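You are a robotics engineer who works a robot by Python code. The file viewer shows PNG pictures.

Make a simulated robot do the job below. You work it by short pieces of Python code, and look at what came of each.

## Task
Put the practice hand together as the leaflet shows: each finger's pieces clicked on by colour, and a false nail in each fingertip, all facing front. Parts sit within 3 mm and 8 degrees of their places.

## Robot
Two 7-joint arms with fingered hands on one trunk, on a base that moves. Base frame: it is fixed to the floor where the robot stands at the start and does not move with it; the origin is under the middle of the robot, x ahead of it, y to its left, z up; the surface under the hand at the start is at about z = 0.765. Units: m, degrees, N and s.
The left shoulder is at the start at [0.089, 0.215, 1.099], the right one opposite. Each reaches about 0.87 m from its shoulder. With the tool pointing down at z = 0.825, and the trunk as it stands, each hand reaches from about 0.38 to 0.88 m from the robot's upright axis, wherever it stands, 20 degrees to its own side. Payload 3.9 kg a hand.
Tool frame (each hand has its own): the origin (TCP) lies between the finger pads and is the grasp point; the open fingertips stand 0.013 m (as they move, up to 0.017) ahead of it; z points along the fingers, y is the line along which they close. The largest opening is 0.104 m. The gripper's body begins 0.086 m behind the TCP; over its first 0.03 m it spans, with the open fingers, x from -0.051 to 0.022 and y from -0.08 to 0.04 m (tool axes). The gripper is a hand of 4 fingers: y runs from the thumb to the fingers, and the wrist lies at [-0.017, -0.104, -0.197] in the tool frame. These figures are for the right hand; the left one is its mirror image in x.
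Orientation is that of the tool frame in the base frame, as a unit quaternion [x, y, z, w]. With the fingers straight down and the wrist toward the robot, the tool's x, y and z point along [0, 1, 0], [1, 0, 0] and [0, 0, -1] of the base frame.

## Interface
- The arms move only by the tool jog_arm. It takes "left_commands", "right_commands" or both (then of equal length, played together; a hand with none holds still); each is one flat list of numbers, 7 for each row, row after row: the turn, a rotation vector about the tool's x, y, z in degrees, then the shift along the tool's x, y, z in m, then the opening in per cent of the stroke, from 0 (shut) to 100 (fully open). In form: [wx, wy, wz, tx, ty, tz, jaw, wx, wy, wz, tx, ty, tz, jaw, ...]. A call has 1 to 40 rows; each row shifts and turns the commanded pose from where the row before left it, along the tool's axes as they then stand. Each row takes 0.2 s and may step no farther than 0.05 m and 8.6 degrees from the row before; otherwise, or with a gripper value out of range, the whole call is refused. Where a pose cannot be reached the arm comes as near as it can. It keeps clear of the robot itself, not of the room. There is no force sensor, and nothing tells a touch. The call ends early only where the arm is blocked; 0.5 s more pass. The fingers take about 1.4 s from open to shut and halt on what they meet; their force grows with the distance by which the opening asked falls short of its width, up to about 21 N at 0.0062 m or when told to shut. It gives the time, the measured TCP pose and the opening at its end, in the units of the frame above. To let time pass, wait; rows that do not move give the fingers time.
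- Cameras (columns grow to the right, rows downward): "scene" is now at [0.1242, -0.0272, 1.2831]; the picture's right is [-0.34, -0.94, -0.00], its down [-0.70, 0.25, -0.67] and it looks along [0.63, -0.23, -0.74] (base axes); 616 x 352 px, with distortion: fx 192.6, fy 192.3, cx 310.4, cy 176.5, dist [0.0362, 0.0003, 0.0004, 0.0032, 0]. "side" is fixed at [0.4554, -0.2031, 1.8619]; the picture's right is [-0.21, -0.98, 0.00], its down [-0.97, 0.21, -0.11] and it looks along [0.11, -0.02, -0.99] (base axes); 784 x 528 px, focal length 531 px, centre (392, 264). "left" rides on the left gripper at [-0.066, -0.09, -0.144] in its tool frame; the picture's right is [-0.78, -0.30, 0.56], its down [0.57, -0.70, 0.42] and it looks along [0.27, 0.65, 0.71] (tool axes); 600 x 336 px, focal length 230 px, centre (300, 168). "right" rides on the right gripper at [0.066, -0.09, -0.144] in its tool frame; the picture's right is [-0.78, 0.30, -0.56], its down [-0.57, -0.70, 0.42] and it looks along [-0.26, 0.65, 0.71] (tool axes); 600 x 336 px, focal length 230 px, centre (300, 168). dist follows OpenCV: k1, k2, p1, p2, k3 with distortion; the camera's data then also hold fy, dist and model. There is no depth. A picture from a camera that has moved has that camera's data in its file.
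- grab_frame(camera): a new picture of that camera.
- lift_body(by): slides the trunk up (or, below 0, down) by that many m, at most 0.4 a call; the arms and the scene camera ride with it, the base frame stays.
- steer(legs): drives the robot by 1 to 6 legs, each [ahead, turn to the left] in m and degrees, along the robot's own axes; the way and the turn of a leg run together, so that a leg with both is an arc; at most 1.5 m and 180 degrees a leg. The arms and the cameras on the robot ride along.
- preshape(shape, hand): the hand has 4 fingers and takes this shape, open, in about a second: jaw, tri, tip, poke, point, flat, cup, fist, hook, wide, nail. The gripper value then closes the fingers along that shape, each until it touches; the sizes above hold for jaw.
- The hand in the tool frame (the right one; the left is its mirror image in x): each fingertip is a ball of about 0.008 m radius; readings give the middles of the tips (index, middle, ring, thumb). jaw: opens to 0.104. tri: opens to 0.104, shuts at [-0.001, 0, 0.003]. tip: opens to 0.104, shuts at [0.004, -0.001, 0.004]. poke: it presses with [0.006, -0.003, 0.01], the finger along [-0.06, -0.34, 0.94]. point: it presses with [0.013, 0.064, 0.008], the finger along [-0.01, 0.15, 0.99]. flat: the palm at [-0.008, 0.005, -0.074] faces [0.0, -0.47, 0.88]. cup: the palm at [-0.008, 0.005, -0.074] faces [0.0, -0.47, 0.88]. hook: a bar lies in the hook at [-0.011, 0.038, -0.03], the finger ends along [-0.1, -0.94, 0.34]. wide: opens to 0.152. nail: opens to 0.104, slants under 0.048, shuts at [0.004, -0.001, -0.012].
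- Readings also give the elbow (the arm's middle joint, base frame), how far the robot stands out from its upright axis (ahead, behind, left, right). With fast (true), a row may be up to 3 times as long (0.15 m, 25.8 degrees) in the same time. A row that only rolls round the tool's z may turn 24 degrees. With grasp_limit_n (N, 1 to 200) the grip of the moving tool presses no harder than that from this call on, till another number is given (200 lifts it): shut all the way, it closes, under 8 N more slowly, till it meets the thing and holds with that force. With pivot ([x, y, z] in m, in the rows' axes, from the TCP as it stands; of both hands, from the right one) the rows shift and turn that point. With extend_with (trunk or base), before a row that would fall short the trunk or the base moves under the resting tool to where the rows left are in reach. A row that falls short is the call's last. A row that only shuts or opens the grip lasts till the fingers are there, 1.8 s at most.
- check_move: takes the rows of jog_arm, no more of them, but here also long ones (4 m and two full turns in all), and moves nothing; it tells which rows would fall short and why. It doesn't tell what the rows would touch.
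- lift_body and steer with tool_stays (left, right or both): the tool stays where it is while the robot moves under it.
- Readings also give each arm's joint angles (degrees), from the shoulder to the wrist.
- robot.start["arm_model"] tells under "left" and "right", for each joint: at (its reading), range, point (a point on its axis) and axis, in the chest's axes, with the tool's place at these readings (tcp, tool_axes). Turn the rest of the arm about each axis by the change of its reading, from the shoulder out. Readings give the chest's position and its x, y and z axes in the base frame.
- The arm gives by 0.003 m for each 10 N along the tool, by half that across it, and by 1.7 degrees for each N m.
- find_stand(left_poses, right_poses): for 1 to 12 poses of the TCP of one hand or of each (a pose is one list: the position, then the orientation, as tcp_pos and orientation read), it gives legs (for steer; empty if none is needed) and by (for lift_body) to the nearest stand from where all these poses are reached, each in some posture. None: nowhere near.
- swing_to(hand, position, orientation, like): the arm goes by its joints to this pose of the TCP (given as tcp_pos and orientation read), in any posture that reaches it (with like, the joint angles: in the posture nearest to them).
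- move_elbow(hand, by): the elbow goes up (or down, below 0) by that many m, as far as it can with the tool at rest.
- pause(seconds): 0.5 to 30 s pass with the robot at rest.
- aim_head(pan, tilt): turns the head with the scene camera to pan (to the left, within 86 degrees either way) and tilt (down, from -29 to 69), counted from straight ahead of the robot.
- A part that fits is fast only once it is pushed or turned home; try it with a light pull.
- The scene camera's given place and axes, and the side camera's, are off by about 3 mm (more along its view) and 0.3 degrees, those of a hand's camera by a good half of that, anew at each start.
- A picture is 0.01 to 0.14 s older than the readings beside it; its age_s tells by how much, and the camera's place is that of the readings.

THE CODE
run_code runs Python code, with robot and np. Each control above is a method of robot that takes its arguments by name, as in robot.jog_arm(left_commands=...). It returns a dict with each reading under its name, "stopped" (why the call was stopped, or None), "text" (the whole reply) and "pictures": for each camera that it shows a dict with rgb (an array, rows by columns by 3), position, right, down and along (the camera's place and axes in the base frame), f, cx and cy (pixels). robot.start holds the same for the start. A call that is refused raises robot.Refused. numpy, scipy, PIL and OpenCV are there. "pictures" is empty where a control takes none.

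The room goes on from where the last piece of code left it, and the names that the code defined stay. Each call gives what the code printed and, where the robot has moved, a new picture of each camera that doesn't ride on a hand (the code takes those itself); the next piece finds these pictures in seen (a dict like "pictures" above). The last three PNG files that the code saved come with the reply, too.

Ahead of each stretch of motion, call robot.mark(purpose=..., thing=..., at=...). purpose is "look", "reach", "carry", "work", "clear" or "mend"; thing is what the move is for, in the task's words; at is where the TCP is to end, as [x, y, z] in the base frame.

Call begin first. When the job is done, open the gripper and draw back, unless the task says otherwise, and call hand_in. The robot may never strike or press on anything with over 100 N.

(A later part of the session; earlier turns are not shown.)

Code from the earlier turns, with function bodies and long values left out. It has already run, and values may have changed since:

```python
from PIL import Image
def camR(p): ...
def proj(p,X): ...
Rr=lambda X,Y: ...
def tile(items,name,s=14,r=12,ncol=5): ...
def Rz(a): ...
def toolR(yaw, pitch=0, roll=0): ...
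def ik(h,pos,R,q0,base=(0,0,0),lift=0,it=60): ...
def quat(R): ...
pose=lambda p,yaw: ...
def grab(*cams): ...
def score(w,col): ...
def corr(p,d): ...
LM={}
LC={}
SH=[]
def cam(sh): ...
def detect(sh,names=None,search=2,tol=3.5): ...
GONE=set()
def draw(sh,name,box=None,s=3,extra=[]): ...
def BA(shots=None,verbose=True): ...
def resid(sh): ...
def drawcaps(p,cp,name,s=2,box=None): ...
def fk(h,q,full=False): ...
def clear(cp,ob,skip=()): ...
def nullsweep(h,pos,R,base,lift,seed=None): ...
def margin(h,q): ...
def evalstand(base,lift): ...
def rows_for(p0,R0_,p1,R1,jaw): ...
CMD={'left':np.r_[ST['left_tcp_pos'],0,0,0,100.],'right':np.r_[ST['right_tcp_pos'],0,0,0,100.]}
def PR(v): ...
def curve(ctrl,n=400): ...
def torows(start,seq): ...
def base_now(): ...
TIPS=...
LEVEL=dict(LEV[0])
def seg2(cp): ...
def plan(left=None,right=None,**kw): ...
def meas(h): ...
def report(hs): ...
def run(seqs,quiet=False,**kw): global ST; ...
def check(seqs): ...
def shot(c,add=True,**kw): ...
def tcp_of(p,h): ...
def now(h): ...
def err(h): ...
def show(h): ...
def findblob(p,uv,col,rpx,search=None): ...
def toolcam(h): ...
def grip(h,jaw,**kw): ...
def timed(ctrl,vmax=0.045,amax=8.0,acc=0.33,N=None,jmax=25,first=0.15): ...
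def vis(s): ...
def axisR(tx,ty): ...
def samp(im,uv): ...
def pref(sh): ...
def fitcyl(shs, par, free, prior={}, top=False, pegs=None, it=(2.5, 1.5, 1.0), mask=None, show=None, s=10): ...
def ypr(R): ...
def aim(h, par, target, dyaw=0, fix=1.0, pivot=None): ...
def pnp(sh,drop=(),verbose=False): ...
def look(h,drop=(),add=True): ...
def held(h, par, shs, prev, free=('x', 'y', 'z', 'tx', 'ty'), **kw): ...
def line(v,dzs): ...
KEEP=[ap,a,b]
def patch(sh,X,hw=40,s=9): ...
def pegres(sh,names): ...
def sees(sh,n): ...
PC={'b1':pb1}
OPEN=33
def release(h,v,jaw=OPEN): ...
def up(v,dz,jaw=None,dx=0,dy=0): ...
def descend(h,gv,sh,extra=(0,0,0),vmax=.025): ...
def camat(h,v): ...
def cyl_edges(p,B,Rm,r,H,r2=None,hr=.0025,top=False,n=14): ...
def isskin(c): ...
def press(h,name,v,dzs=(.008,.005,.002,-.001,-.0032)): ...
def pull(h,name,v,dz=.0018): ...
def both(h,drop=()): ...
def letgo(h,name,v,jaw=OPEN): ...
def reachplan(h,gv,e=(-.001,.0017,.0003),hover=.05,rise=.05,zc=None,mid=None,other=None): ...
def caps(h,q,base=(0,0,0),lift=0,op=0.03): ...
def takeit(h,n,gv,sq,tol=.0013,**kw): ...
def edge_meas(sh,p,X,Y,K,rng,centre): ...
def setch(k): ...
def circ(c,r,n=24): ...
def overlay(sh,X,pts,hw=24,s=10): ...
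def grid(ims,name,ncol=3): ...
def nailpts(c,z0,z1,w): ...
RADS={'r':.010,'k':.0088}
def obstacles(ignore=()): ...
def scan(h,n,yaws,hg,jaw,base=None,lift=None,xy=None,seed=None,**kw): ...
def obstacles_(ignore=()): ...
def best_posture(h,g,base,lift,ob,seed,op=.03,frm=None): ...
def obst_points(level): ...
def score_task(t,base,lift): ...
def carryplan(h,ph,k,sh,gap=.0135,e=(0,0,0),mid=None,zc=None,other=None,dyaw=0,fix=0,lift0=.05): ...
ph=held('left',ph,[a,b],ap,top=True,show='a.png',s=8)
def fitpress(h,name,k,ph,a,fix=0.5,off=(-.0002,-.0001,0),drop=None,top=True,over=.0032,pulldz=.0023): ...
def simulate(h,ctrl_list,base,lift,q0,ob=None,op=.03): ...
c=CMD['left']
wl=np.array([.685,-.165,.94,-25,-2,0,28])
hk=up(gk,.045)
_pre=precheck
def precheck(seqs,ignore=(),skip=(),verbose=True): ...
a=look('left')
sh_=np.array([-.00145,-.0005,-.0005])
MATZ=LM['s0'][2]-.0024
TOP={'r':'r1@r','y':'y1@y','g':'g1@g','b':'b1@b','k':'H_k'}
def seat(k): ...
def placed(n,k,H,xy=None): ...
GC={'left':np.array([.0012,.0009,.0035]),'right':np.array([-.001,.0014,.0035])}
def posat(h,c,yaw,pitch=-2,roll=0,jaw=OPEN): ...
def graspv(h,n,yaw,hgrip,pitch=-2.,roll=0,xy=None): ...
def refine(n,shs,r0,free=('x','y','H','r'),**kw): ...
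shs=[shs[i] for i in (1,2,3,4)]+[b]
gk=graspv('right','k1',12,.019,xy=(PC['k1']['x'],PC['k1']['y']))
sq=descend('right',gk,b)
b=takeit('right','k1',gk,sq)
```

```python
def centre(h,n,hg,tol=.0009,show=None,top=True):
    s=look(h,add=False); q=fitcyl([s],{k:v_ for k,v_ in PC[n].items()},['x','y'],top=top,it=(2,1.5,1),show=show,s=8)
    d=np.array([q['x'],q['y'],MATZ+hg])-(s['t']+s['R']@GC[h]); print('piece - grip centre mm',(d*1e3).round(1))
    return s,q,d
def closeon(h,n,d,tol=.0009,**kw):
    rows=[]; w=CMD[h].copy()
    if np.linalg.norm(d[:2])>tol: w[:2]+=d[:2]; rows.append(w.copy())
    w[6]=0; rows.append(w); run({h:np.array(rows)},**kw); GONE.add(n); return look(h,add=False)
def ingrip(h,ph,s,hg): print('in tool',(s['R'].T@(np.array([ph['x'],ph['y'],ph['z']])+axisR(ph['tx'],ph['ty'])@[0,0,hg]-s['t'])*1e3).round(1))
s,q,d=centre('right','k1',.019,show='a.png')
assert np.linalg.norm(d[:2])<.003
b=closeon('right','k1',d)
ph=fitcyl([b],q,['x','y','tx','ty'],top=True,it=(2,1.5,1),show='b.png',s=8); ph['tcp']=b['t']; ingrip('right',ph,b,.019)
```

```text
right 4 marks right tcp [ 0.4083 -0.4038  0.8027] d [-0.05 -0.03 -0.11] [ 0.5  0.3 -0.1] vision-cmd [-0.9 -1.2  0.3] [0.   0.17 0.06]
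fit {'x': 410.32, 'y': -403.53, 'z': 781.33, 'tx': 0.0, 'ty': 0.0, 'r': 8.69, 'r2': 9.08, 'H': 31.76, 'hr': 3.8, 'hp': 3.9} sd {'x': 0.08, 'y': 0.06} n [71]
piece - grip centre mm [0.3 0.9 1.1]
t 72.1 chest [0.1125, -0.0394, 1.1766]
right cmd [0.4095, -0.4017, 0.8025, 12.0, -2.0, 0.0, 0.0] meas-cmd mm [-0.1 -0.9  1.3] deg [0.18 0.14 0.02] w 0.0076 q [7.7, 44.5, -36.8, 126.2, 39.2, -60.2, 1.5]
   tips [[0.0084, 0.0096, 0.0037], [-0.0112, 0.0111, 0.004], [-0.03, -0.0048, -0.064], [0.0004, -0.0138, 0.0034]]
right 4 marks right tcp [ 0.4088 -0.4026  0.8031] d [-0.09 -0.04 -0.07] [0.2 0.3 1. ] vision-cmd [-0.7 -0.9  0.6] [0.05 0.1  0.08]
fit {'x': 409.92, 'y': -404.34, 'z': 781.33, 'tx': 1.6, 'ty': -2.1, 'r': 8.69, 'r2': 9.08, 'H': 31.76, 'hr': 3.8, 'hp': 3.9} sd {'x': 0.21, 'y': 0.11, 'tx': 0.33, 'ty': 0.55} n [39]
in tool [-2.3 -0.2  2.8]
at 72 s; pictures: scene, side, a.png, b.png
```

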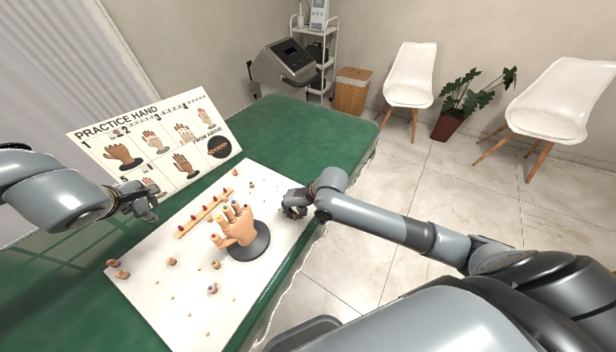

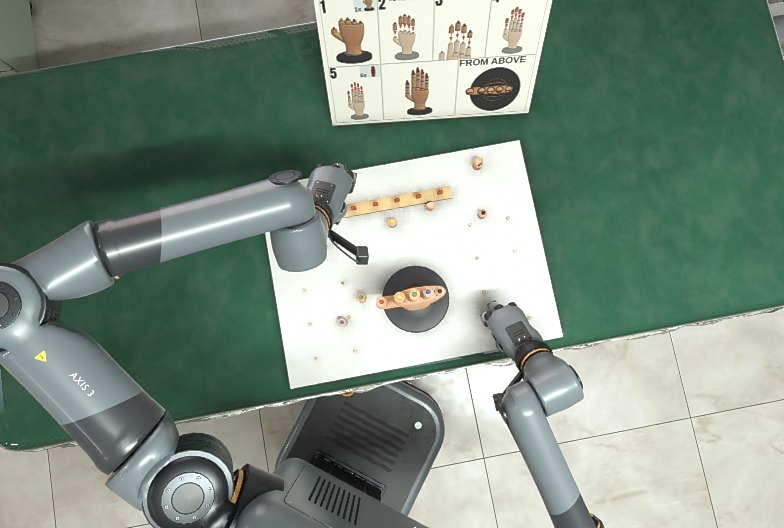

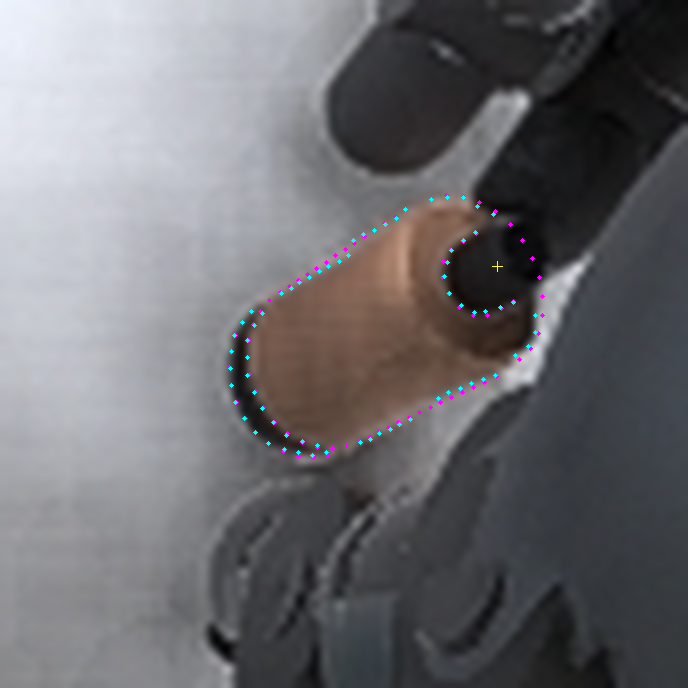

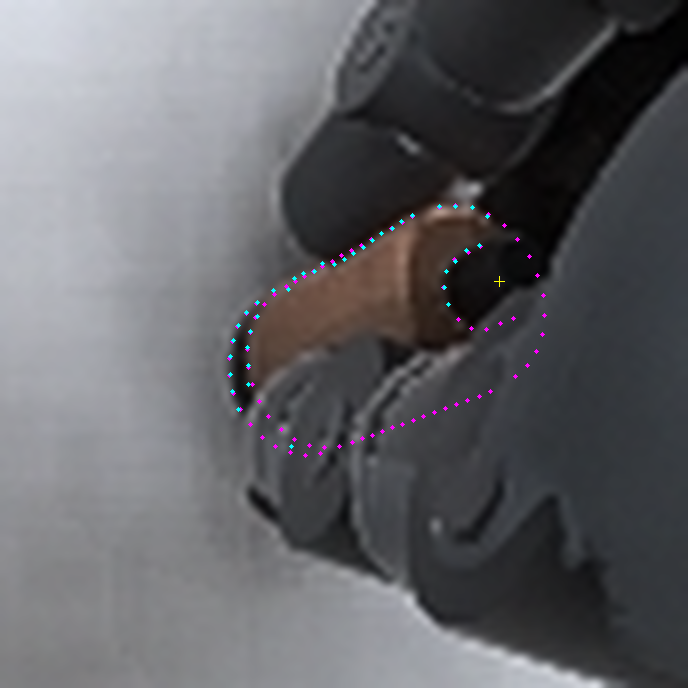

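```python
GC['right']=np.array([-.002,.0003,.0035])
sq,v=carryplan('right',ph,'k',b,gap=.0145,e=(-.0005,.0005,.0008),dyaw=-18,mid=[.46,-.355],zc=.995,fix=.8)
w=precheck(sq); check(sq); print(sq['right'][:,:6])
assert w[0]['right'][0]>.002
robot.mark(purpose='carry',thing='long black finger piece',at=[float(v[0]),float(v[1]),float(v[2]-.0145)])
run(sq); bp=b
b=look('right',['H_k'])
ph=held('right',ph,[b],bp,free=('x','y','tx','ty'),top=True,show='a.png',s=8); print(seat('k')); ingrip('right',ph,b,.019)
c=seat('k'); pts_=[(circ(c,.0035,16),(255,0,255)),(circ(c+[0,0,.008],.0022,12),(0,0,255)),(circ(c,.0083),(0,255,255))]
ims=[]
for s in [SH[5],SH[8],SH[9],SH[14],SH[-2],b]:
    z=(camR(cam(s))@(c-s['p']['position']))[2]; hw=int(np.clip(.02*230/z,12,120)); ims.append(overlay(s,c,pts_,hw,max(2,round(200/hw))))
grid(ims,'b.png',3); draw(b,'c.png',None,2);
```

```text
rows 30 clear {'right': (np.float64(0.0028), 'i3', 29)} arms (np.float64(0.09), 'cam', 26) ikerr {'right': np.float64(0.0001)} {'right': [40.0, 29.0, -50.0, 130.0, 29.0, -93.0, 45.0]}
['every row is in reach']
[[ 0.4095 -0.4017  0.8089 12.     -2.      0.    ]
 [ 0.4095 -0.4017  0.8296 12.     -2.      0.    ]
 [ 0.4095 -0.4017  0.8645 12.     -2.      0.    ]
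 [ 0.4097 -0.4015  0.9076 11.957  -1.9954 -0.0021]
 [ 0.4193 -0.3926  0.9481 10.2533 -1.8134 -0.0843]
 [ 0.4423 -0.3711  0.977   6.1265 -1.3725 -0.2833]
 [ 0.4682 -0.3403  0.9912  0.6779 -0.7904 -0.5462]
 [ 0.4863 -0.3114  0.9861 -4.0455 -0.2857 -0.7741]
 [ 0.4931 -0.3001  0.9711 -5.8796 -0.0898 -0.8625]
 [ 0.4935 -0.2994  0.9647 -5.9854 -0.0785 -0.8676]]
t 74.6 chest [0.1124, -0.0399, 1.174]
right cmd [0.4935, -0.2994, 0.9647, -5.9854, -0.0785, -0.8676, 0.0] meas-cmd mm [ 0.7 -1.1  1.5] deg [0.23 0.18 0.15] w 0.0071 q [40.3, 29.2, -49.6, 129.4, 29.5, -93.1, 44.4]
   tips [[0.0084, 0.0096, 0.0037], [-0.0112, 0.0111, 0.004], [-0.0296, -0.004, -0.0651], [0.0004, -0.0138, 0.0034]]
right 12 marks right tcp [ 0.4942 -0.3013  0.9659] d [0.02 0.07 0.01] [-0.3 -0.2 -0.7] vision-cmd [ 0.7 -1.9  1.2] [0.1  0.15 0.24]
pred [ 493.9 -303.6  944.2] [ 0.2 -0.4]
fit {'x': 494.12, 'y': -304.63, 'z': 944.19, 'tx': -1.6, 'ty': -0.4, 'r': 8.69, 'r2': 9.08, 'H': 31.76, 'hr': 3.8, 'hp': 3.9} sd {'x': 0.21, 'y': 0.13, 'tx': 0.42, 'ty': 0.49} n [38]
[ 0.4928 -0.3012  0.9293]
in tool [-2.8  0.1  2.8]
at 75 s; pictures: scene, side, a.png, b.png, c.png
```

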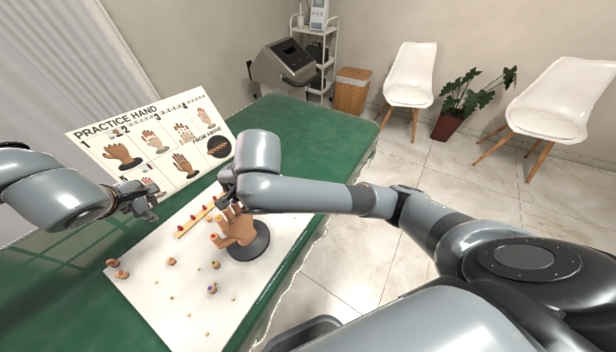

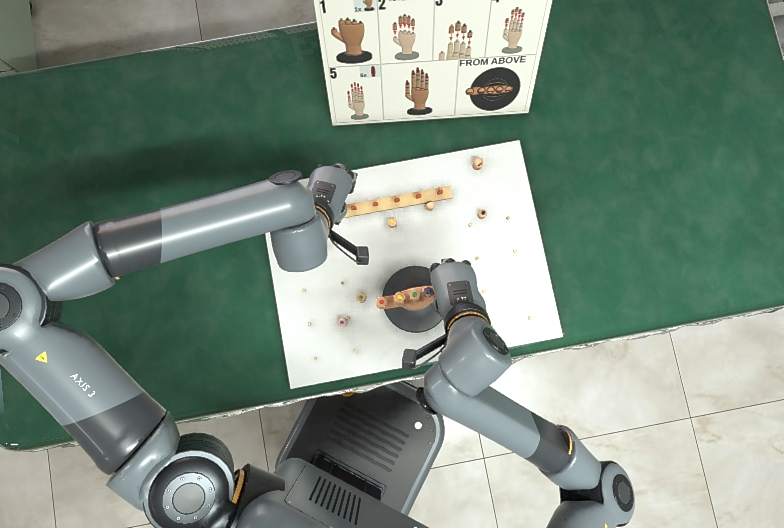

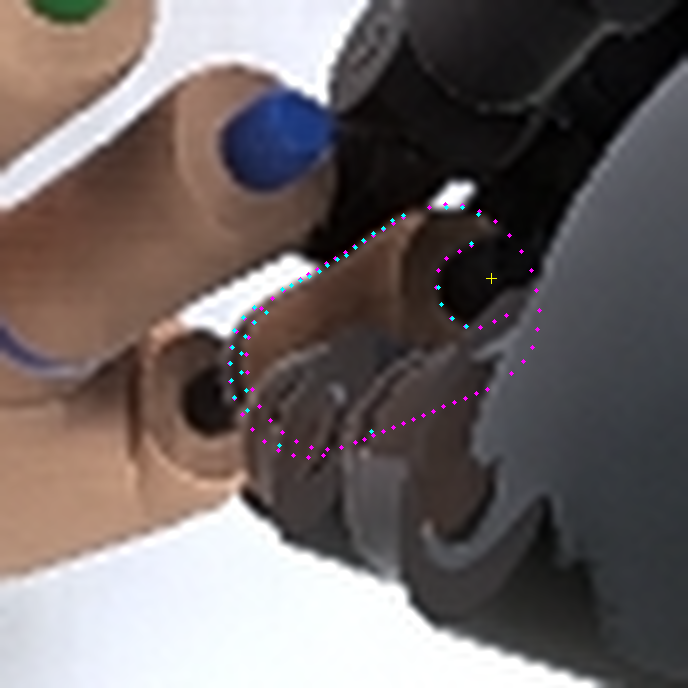

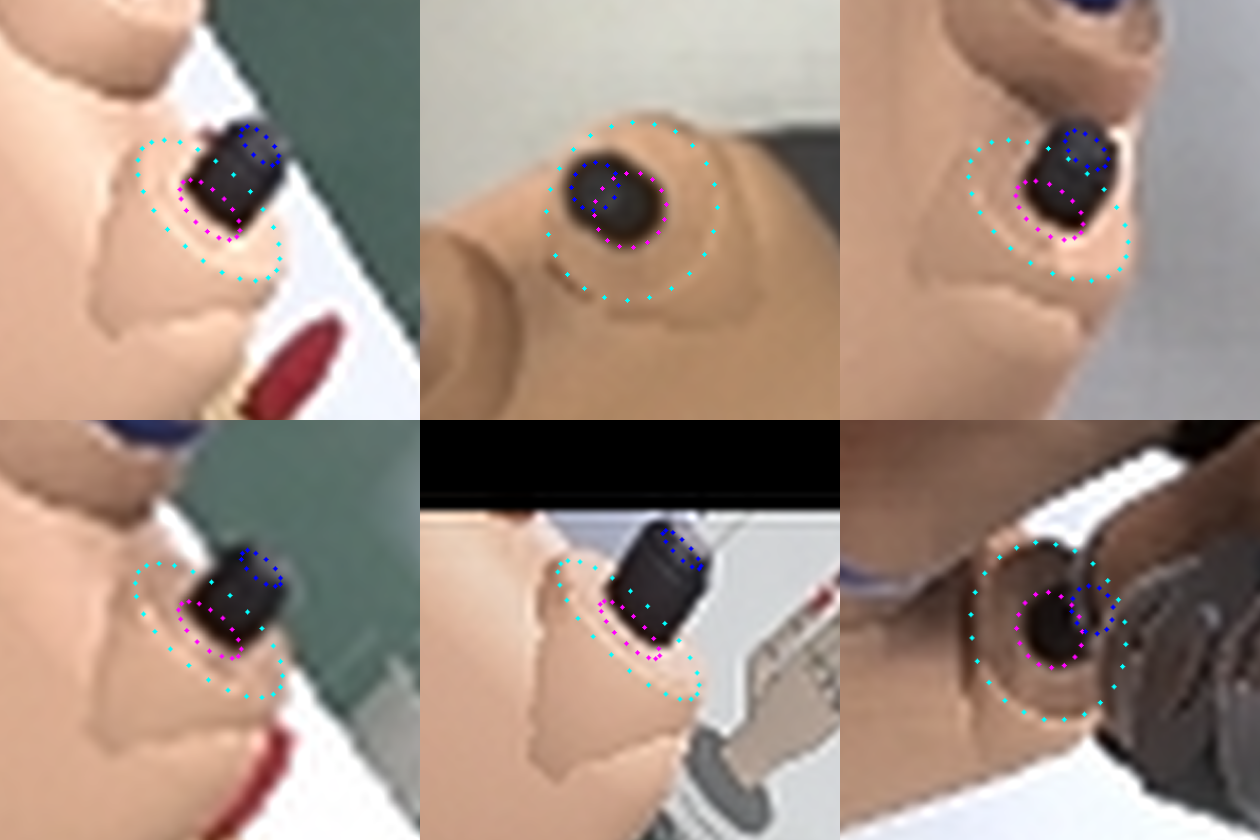

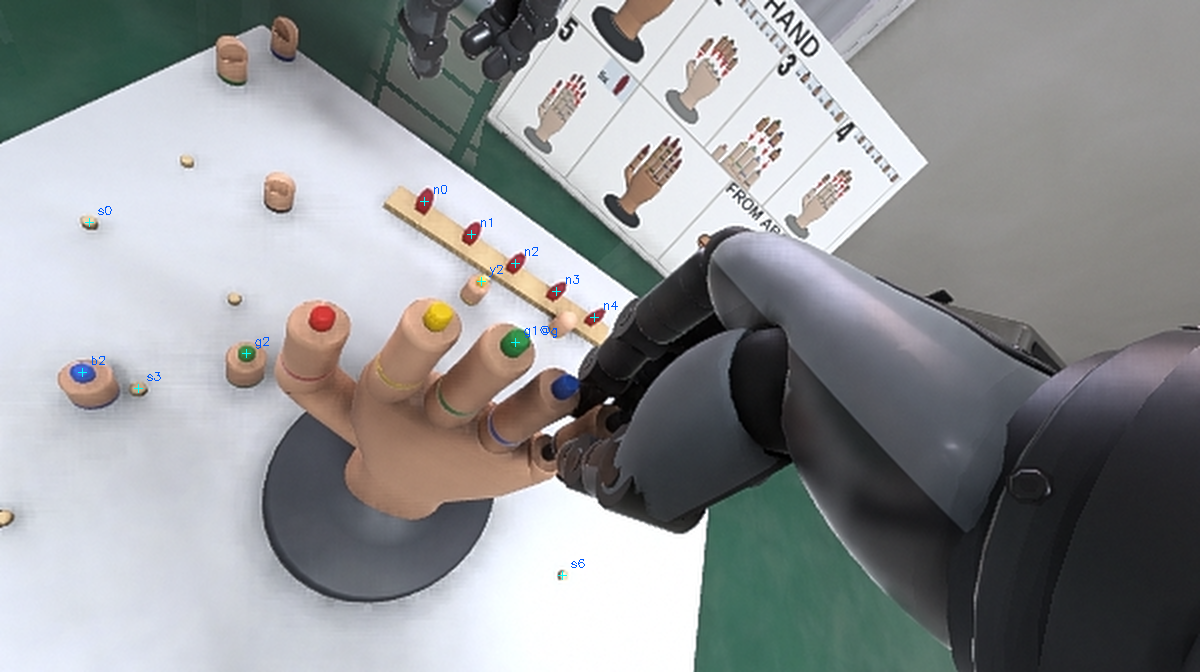

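```python
SEATDZ={'k':.0008}
def seat(k): return LM[TOP[k]]-[0,0,.0039-SEATDZ.get(k,0)]
v=aim('right',ph,seat('k')+[0,0,.0105],fix=.6)
run(plan(right=[up(v,.002),v],vmax=.012),quiet=True); bp=b
b=look('right',['H_k'],add=False)
ph=held('right',ph,[b],bp,free=('x','y','tx','ty'),top=True,show='b.png',s=8,it=(1.5,1)); print(seat('k')); ingrip('right',ph,b,.019)
def fitpress(h,name,k,ph,a,fix=0.5,off=(0,0,0),top=True,over=.0032,pulldz=.0023,two=True,dyaw=0):
    s=seat(k)+np.array(off); v=aim(h,ph,s,fix=fix,dyaw=dyaw); g0=ph['z']-s[2]
    dz=([g0-.0015] if g0>.012 else [])+[.0095,.007,.004,.001,-.0015,-over]
    e0=a['t'][2]-CMD[h][2]
    press(h,name,v,dz); drop=[TOP[k]]
    def see(p0,prev):
        if two: x,y=both(h,drop); return x,y,held(h,p0,[x,y],prev,top=top,it=(1.5,1))
        x=look(h,drop,add=False); KEEP.append(x); q=dict(p0); 
        D=x['R']@prev['R'].T; B=x['t']+D@(np.array([q['x'],q['y'],q['z']])-prev['t']); print('foot by the hand',(B*1e3).round(1))
        q.pop('tcp',None); q.update(x=s[0],y=s[1],z=B[2],tx=0,ty=0); q=fitcyl([x],q,['z'],top=top,it=(1.5,1)); q['tcp']=x['t']; return x,x,q
    a2,b2,p2=see(ph,a); ims=[b2]
    give=a2['t'][2]-CMD[h][2]-e0; print('arm gave mm',round(give*1e3,1))
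    ok=False; a3=a2
    if abs(p2['z']-s[2])<.0015 and give>.0015:
        v=up(v,give-over+.0003)
        pull(h,name,v,pulldz); a3,b3,p3=see(p2,a2); ims.append(b3)
        lag=a3['t'][2]-a2['t'][2]; back=e0-(a3['t'][2]-CMD[h][2]); ok=abs(p3['z']-p2['z'])<.0007 and lag<.0014 and back>.0012
        print('under the pull mm: piece rose',round((p3['z']-p2['z'])*1e3,2),'hand rose',round(lag*1e3,2),'arm held back',round(back*1e3,2))
    Image.fromarray(np.hstack([patch(x,seat(k)+[0,0,.012],32,7) for x in ims+[a3]])).save('a.png'); print('seat',seat(k),'OK' if ok else 'NOT OK')
    return v,ok
if np.hypot(ph['x']-seat('k')[0],ph['y']-seat('k')[1])<.002:
    v,ok=fitpress('right','long black finger piece','k',ph,b,fix=.5,two=False)
```

```text
right 14 marks right tcp [ 0.4906 -0.2986  0.9622] d [0.12 0.2  0.  ] [ 0.4  1.4 -0. ] vision-cmd [-1.6 -2.3  0.9] [-0.03  0.24  0.2 ]
pred [ 490.5 -301.6  940.4] [-0.8 -0.1]
fit {'x': 490.05, 'y': -301.75, 'z': 940.39, 'tx': -1.1, 'ty': 0.9, 'r': 8.69, 'r2': 9.08, 'H': 31.76, 'hr': 3.8, 'hp': 3.9} sd {'x': 0.21, 'y': 0.14, 'tx': 0.53, 'ty': 0.52} n [36]
[ 0.4928 -0.3012  0.9301]
in tool [-2.8  0.   2.8]
at 76 s; pictures: scene, side, b.png
```

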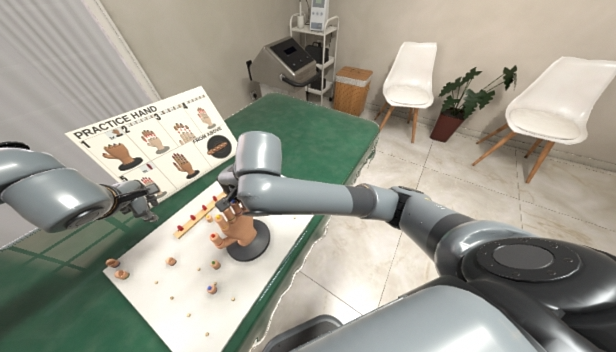

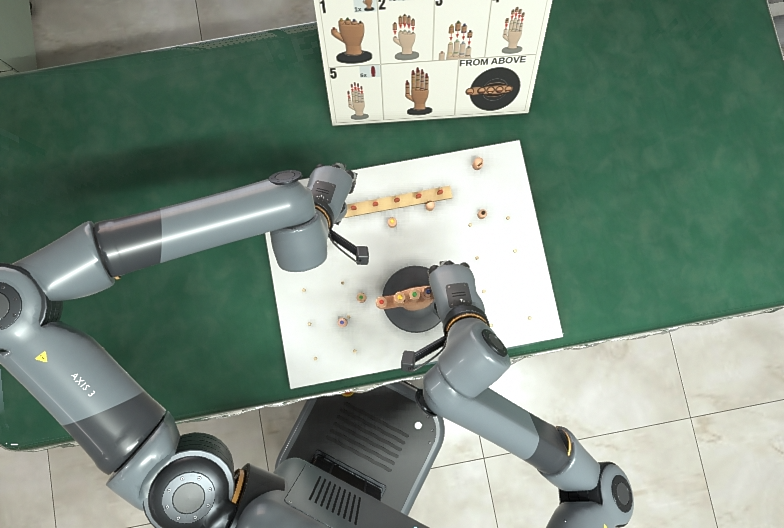

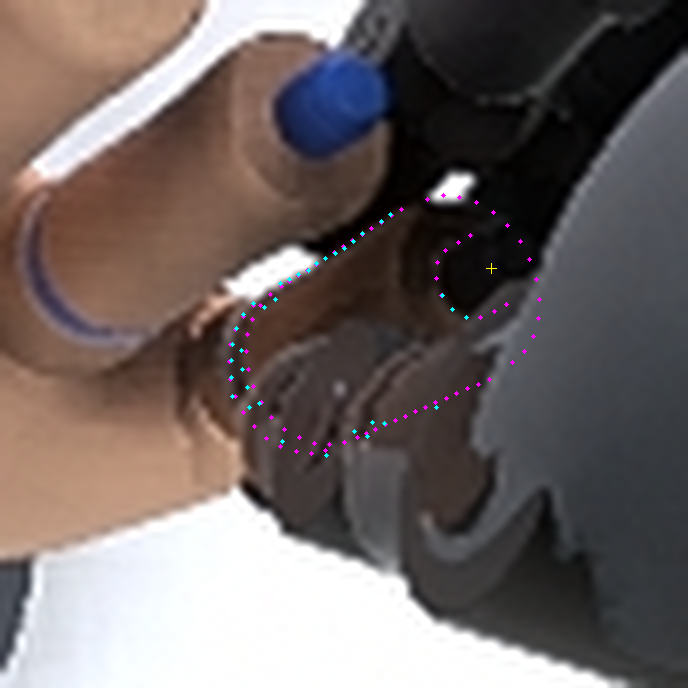

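```python
for s in (bp,b): print(resid(s)); print('  ',pegres(s,['r1@r','y1@y','g1@g','b1@b']),s['st']['right_tcp_pos'],tcp_of(s['p'],'right')[0])
def colpts(k):
    s0=LM['H_'+k]-[0,0,.0039]; c=seat(k); rr=RADS.get(k,.009)
    return [(circ(c,.0035,12),(255,0,255)),(circ(c+[0,0,.008],.0022,8),(255,255,0)),(circ(c,rr-.0006),(0,255,255)),(circ([c[0],c[1],s0[2]],rr),(0,255,255))]
pts_=sum([colpts(k) for k in 'rygbk'],[])
grid([overlay(s,LM['H_g']+[0,.005,.025],pts_,85,4) for s in (bp,b)],'a.png',2)
```

```text
{'y2': [0.1, -0.2], 'g2': [0.1, -0.1], 'b2': [0.1, -0.2], 'n0': [-0.1, 0.1], 'n1': [0.0, 0.1], 'n2': [-0.1, 0.1], 'n3': [0.1, -0.1], 'n4': [0.0, -0.0], 's0': [-0.0, 0.0], 's3': [-0.1, 0.1], 's6': [0.0, 0.1], 'g1@g': [-0.2, -0.1]}
   {'r1@r': [0.04, -0.83], 'y1@y': [0.48, -0.93], 'g1@g': [0.15, 0.14], 'b1@b': [-0.82, -0.67]} [0.4942, -0.3005, 0.9662] [ 0.4944 -0.3018  0.9654]
{'y2': [0.0, -0.1], 'g2': [0.1, -0.1], 'b2': [0.1, -0.2], 'n0': [-0.1, 0.2], 'n1': [-0.1, 0.1], 'n2': [-0.1, -0.0], 'n3': [-0.1, -0.0], 'n4': [0.0, -0.1], 's0': [0.0, 0.1], 's3': [-0.1, -0.1], 's6': [0.2, -0.1], 'b1@b': [0.4, 0.2], 'y1@y': [-0.6, 0.1], 'r1@r': [-0.1, 0.3]}
   {'r1@r': [0.14, -0.27], 'y1@y': [0.59, -0.14], 'g1@g': [0.29, 0.97], 'b1@b': [-0.36, -0.23]} [0.4921, -0.2979, 0.9628] [ 0.4912 -0.2972  0.9621]
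at 76 s; pictures: a.png
```

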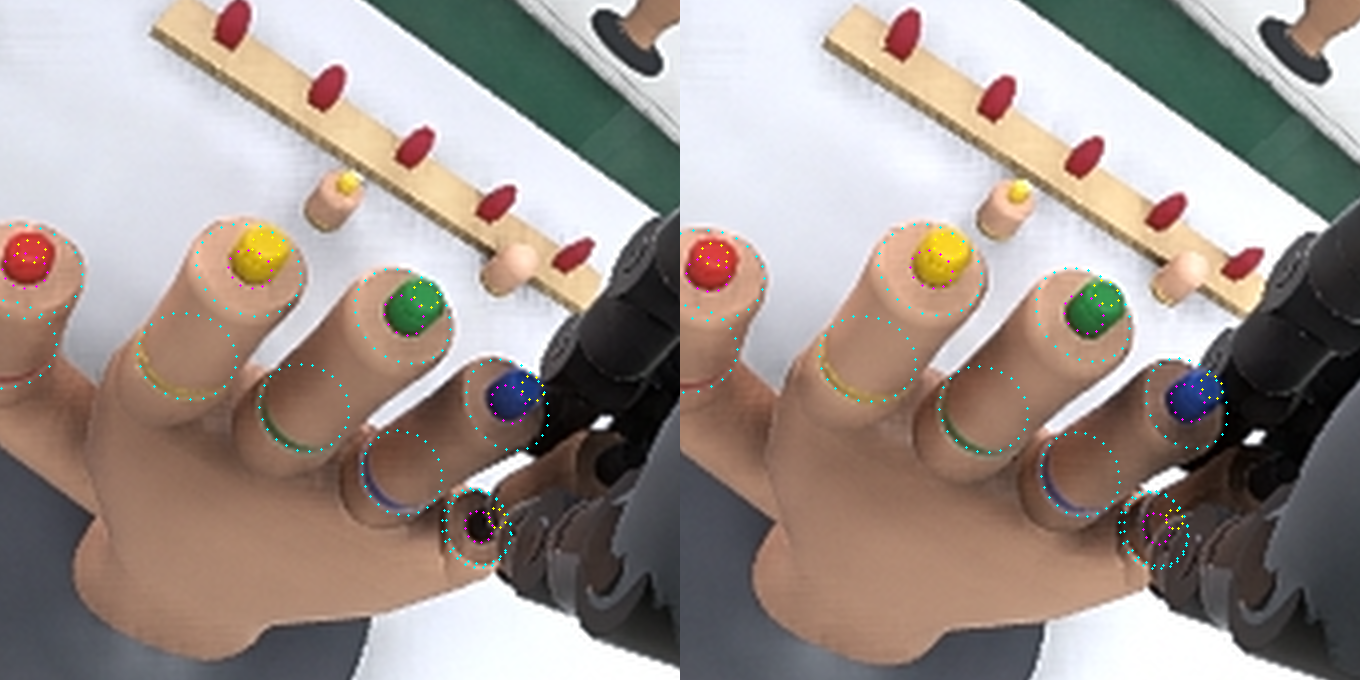

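```python
ALL=lambda:[s for s in SH+[k_ for k_ in KEEP if not any(k_ is x for x in SH)] if s['cam'] in('left','right') and 'st' in s]
print([(i,s['cam'][0],s['st']['clock']) for i,s in enumerate(ALL())])
def views(t0,X,t1=1e9,maxd=.34,n=6,cams=('left','right')):
    out=[]
    for s in ALL():
        if not t0<=s['st']['clock']<=t1 or s['cam'] not in cams: continue
        p=cam(s); c=camR(p)@(X-p['position'])
        if c[2]<.05 or np.linalg.norm(c)>maxd: continue
        uv=proj(p,X)[0]
        if not(15<uv[0]<585 and 15<uv[1]<325): continue
        if (s['cam']=='left' and uv[0]<335 and uv[1]>105) or (s['cam']=='right' and uv[0]>285 and uv[1]>165) or (s['cam']=='right' and uv[0]>330 and uv[1]>110): continue
        if any(np.linalg.norm(p['position']-cam(o)['position'])<.004 for o in out): continue
        out.append(s)
    return out[-n:]
COL={}
def fitcol(k,t0,H,zb,show=None,free=('x','y','z','tx','ty','H'),shs=None):
    setch(k); c=seat(k); rr=RADS.get(k,.009)
    shs=shs or views(t0,c-[0,0,H/2]); print(k,[(s['cam'][0],s['st']['clock']) for s in shs])
    par=dict(x=c[0],y=c[1],z=c[2]-H,tx=0,ty=0,r=rr,r2=rr,H=H,hr=.0038,hp=.0039)
    q=fitcyl(shs,par,list(free),top=True,it=(2,1.5,1),prior={'H':(H,.0003),'tx':(0,.02),'ty':(0,.02)},show=show,s=6)
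    T=np.array([q['x'],q['y'],q['z']])+axisR(q['tx'],q['ty'])@[0,0,q['H']]; print('   top',(T*1e3).round(1),'was',(c*1e3).round(1)); return q,T
for k,t0,H in (('b',30,.0425),('g',30,.0453),('y',43,.0385),('r',66,.0344)):
    COL[k]=fitcol(k,t0,H,None,show={'g':'a.png','y':'b.png'}.get(k))
```

```text
[(0, 'l', 5.2), (1, 'r', 5.2), (2, 'l', 6.7), (3, 'l', 8.2), (4, 'l', 11.4), (5, 'r', 11.4), (6, 'l', 12.5), (7, 'l', 19.1), (8, 'l', 20.3), (9, 'l', 24.5), (10, 'r', 24.5), (11, 'l', 25.5), (12, 'l', 31.9), (13, 'r', 31.9), (14, 'l', 37.4), (15, 'l', 44.2), (16, 'r', 44.2), (17, 'l', 52.3), (18, 'r', 52.3), (19, 'l', 55.2), (20, 'r', 55.2), (21, 'l', 61.6), (22, 'r', 61.6), (23, 'l', 67.9), (24, 'r', 67.9), (25, 'r', 74.6), (26, 'l', 13.9), (27, 'l', 14.8), (28, 'r', 14.8), (29, 'l', 26.9), (30, 'r', 26.9), (31, 'l', 27.6), (32, 'r', 27.6), (33, 'l', 38.9), (34, 'r', 38.9), (35, 'l', 39.8), (36, 'r', 39.8), (37, 'l', 40.0), (38, 'r', 40.0), (39, 'l', 63.2), (40, 'r', 63.2), (41, 'l', 64.1), (42, 'r', 64.1)]
b [('r', 52.3), ('r', 55.2), ('l', 61.6), ('r', 74.6), ('l', 38.9), ('l', 63.2)]
fit {'x': 493.3, 'y': -277.4, 'z': 937.05, 'tx': -0.2, 'ty': -0.1, 'r': 9.0, 'r2': 9.0, 'H': 42.36, 'hr': 3.8, 'hp': 3.9} sd {'x': 0.07, 'y': 0.04, 'z': 0.08, 'tx': 0.08, 'ty': 0.15, 'H': 0.11} n [64, 71, 69, 71, 71, 64]
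   top [ 493.2 -277.3  979.4] was [ 492.5 -277.8  980.8]
g [('r', 31.9), ('r', 52.3), ('r', 55.2), ('l', 61.6), ('r', 74.6)]
fit {'x': 493.45, 'y': -253.31, 'z': 940.8, 'tx': -0.1, 'ty': -0.1, 'r': 9.0, 'r2': 9.0, 'H': 45.92, 'hr': 3.8, 'hp': 3.9} sd {'x': 0.08, 'y': 0.05, 'z': 0.07, 'tx': 0.1, 'ty': 0.16, 'H': 0.1} n [69, 73, 71, 67, 68]
   top [ 493.4 -253.2  986.7] was [ 493.7 -253.   986.6]
y [('r', 44.2), ('r', 52.3), ('r', 55.2), ('r', 74.6)]
fit {'x': 494.14, 'y': -229.1, 'z': 936.83, 'tx': 0.6, 'ty': -0.3, 'r': 9.0, 'r2': 9.0, 'H': 39.76, 'hr': 3.8, 'hp': 3.9} sd {'x': 0.1, 'y': 0.08, 'z': 0.08, 'tx': 0.16, 'ty': 0.22, 'H': 0.1} n [75, 71, 74, 66]
   top [ 493.9 -229.5  976.6] was [ 494.3 -229.4  974.8]
r [('r', 74.6)]
fit {'x': 495.46, 'y': -197.46, 'z': 901.58, 'tx': -0.3, 'ty': -0.4, 'r': 10.0, 'r2': 10.0, 'H': 34.47, 'hr': 3.8, 'hp': 3.9} sd {'x': 0.29, 'y': 0.13, 'z': 0.83, 'tx': 0.23, 'ty': 0.37, 'H': 0.29} n [76]
   top [ 495.2 -197.3  936. ] was [ 495.  -197.5  935. ]
at 76 s; pictures: a.png, b.png
```

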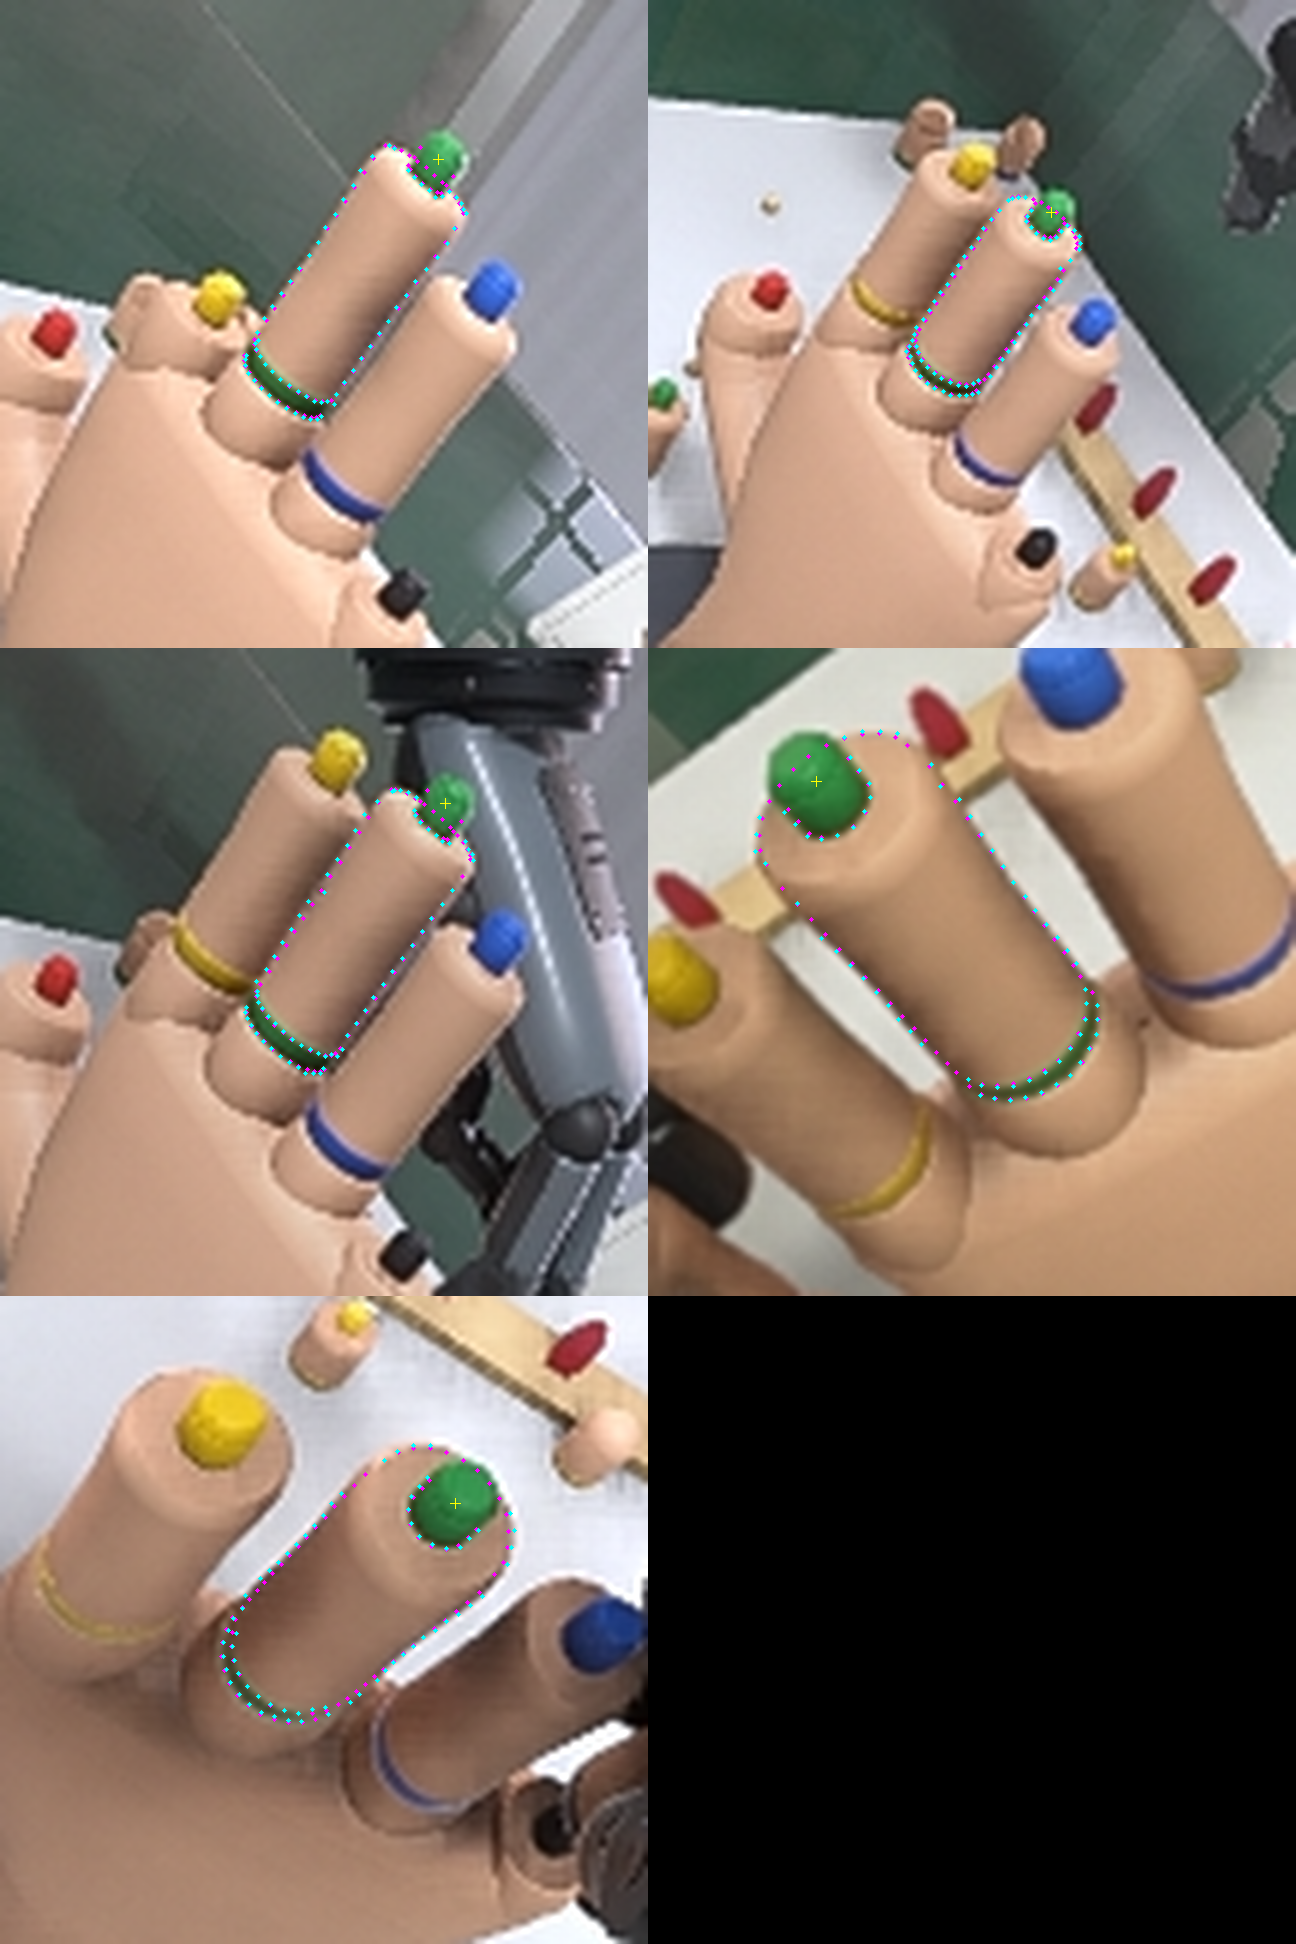

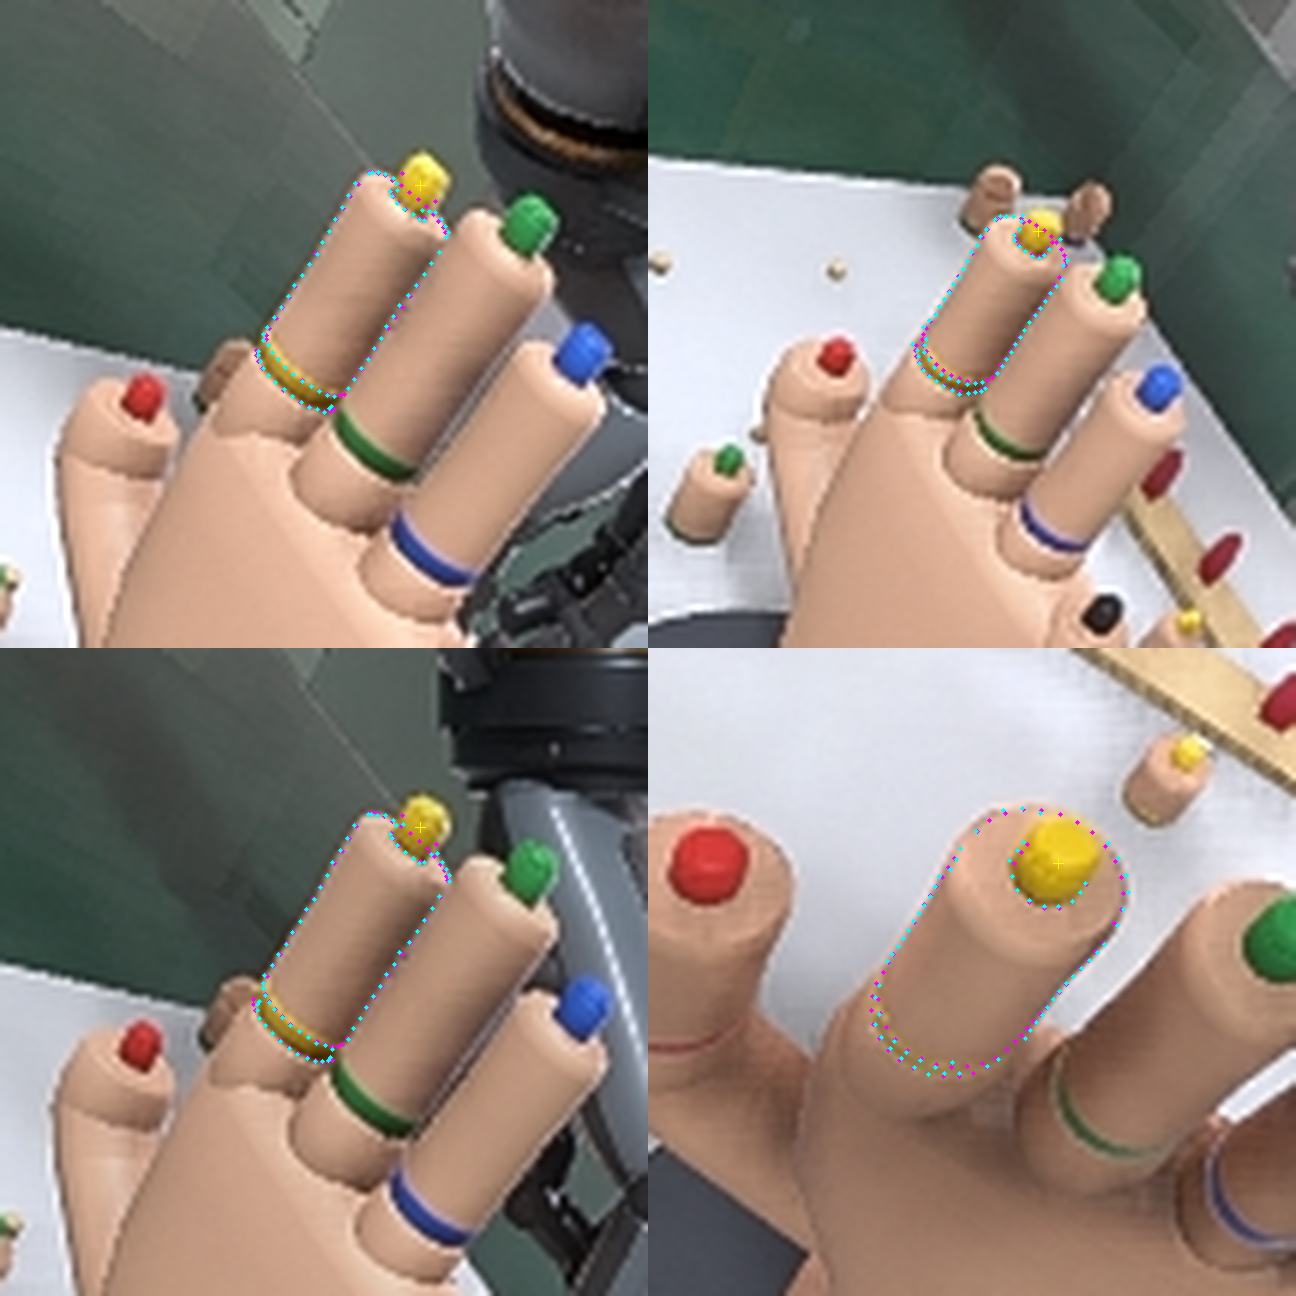

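```python
for k in 'bgyr': LM[TOP[k]]=COL[k][1]+[0,0,.0039]; LEVEL[k]=COL[k][1][2]-(LM['H_'+k][2]-.0039)
LM['H_k'][:2]=[.49265,-.30125]
def repnp(s,drop=()):
    detect(s,search=1,tol=2)
    for n in list(s['obs']):
        if not (.45 if LC[n]!='n' else .3)<s['area'][n]<2.3: s['obs'].pop(n)
    pnp(s,drop); s['t'],s['R']=vis(s)
setch('k')
repnp(bp,['H_k']); repnp(b,['H_k']); print(resid(b))
q={k_:v_ for k_,v_ in ph.items() if k_!='tcp'}; q['z']=b['t'][2]-.0218
ph=fitcyl([b],q,['x','y','tx','ty'],top=True,it=(1.5,1)); ph['tcp']=b['t']
v=aim('right',ph,seat('k')+[-.0005,0,.0092],fix=0); print(v-CMD['right'])
run({'right':np.array([v])},quiet=True); bp=b
b=look('right',['H_k'],add=False)
ph=held('right',ph,[b],bp,free=('x','y','tx','ty'),top=True,show='b.png',s=8,it=(1.5,1)); print(seat('k'))
```

```text
right tcp [ 0.4941 -0.3014  0.9658] d [0.03 0.06 0.03] [-0.3 -0.1 -0.7] vision-cmd [ 0.6 -2.   1.1] [0.13 0.13 0.23]
right tcp [ 0.491  -0.2984  0.9623] d [ 0.03  0.18 -0.06] [0.5 0.7 0.1] vision-cmd [-1.2 -2.1  1.1] [-0.08  0.34  0.2 ]
{'y2': [0.1, -0.1], 'g2': [0.1, 0.0], 'b2': [0.1, -0.1], 'n0': [-0.1, 0.1], 'n1': [-0.0, 0.0], 'n2': [-0.0, -0.0], 'n3': [0.0, -0.0], 'n4': [0.1, -0.0], 's0': [-0.0, 0.1], 's3': [-0.1, 0.0], 's6': [0.1, -0.0], 'g1@g': [-0.2, 0.2], 'y1@y': [0.1, 0.1], 'r1@r': [-0.2, -0.3]}
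fit {'x': 489.67, 'y': -301.4, 'z': 940.54, 'tx': -1.0, 'ty': 2.2, 'r': 8.69, 'r2': 9.08, 'H': 31.76, 'hr': 3.8, 'hp': 3.9} sd {'x': 0.18, 'y': 0.14, 'tx': 0.53, 'ty': 0.5} n [37]
[ 0.0025  0.0001 -0.0012  0.      0.      0.      0.    ]
right 14 marks right tcp [ 0.4937 -0.2979  0.9611] d [-0.01  0.06 -0.01] [-0.1  1.1 -0.4] vision-cmd [-1.  -1.8  1.1] [0.04 0.42 0.27]
pred [ 492.4 -300.9  939.3] [-0.9  2.3]
fit {'x': 492.06, 'y': -301.0, 'z': 939.31, 'tx': -1.1, 'ty': 3.0, 'r': 8.69, 'r2': 9.08, 'H': 31.76, 'hr': 3.8, 'hp': 3.9} sd {'x': 0.19, 'y': 0.14, 'tx': 0.61, 'ty': 0.58} n [35]
[ 0.4926 -0.3013  0.9301]
at 76 s; pictures: scene, side, b.png
```

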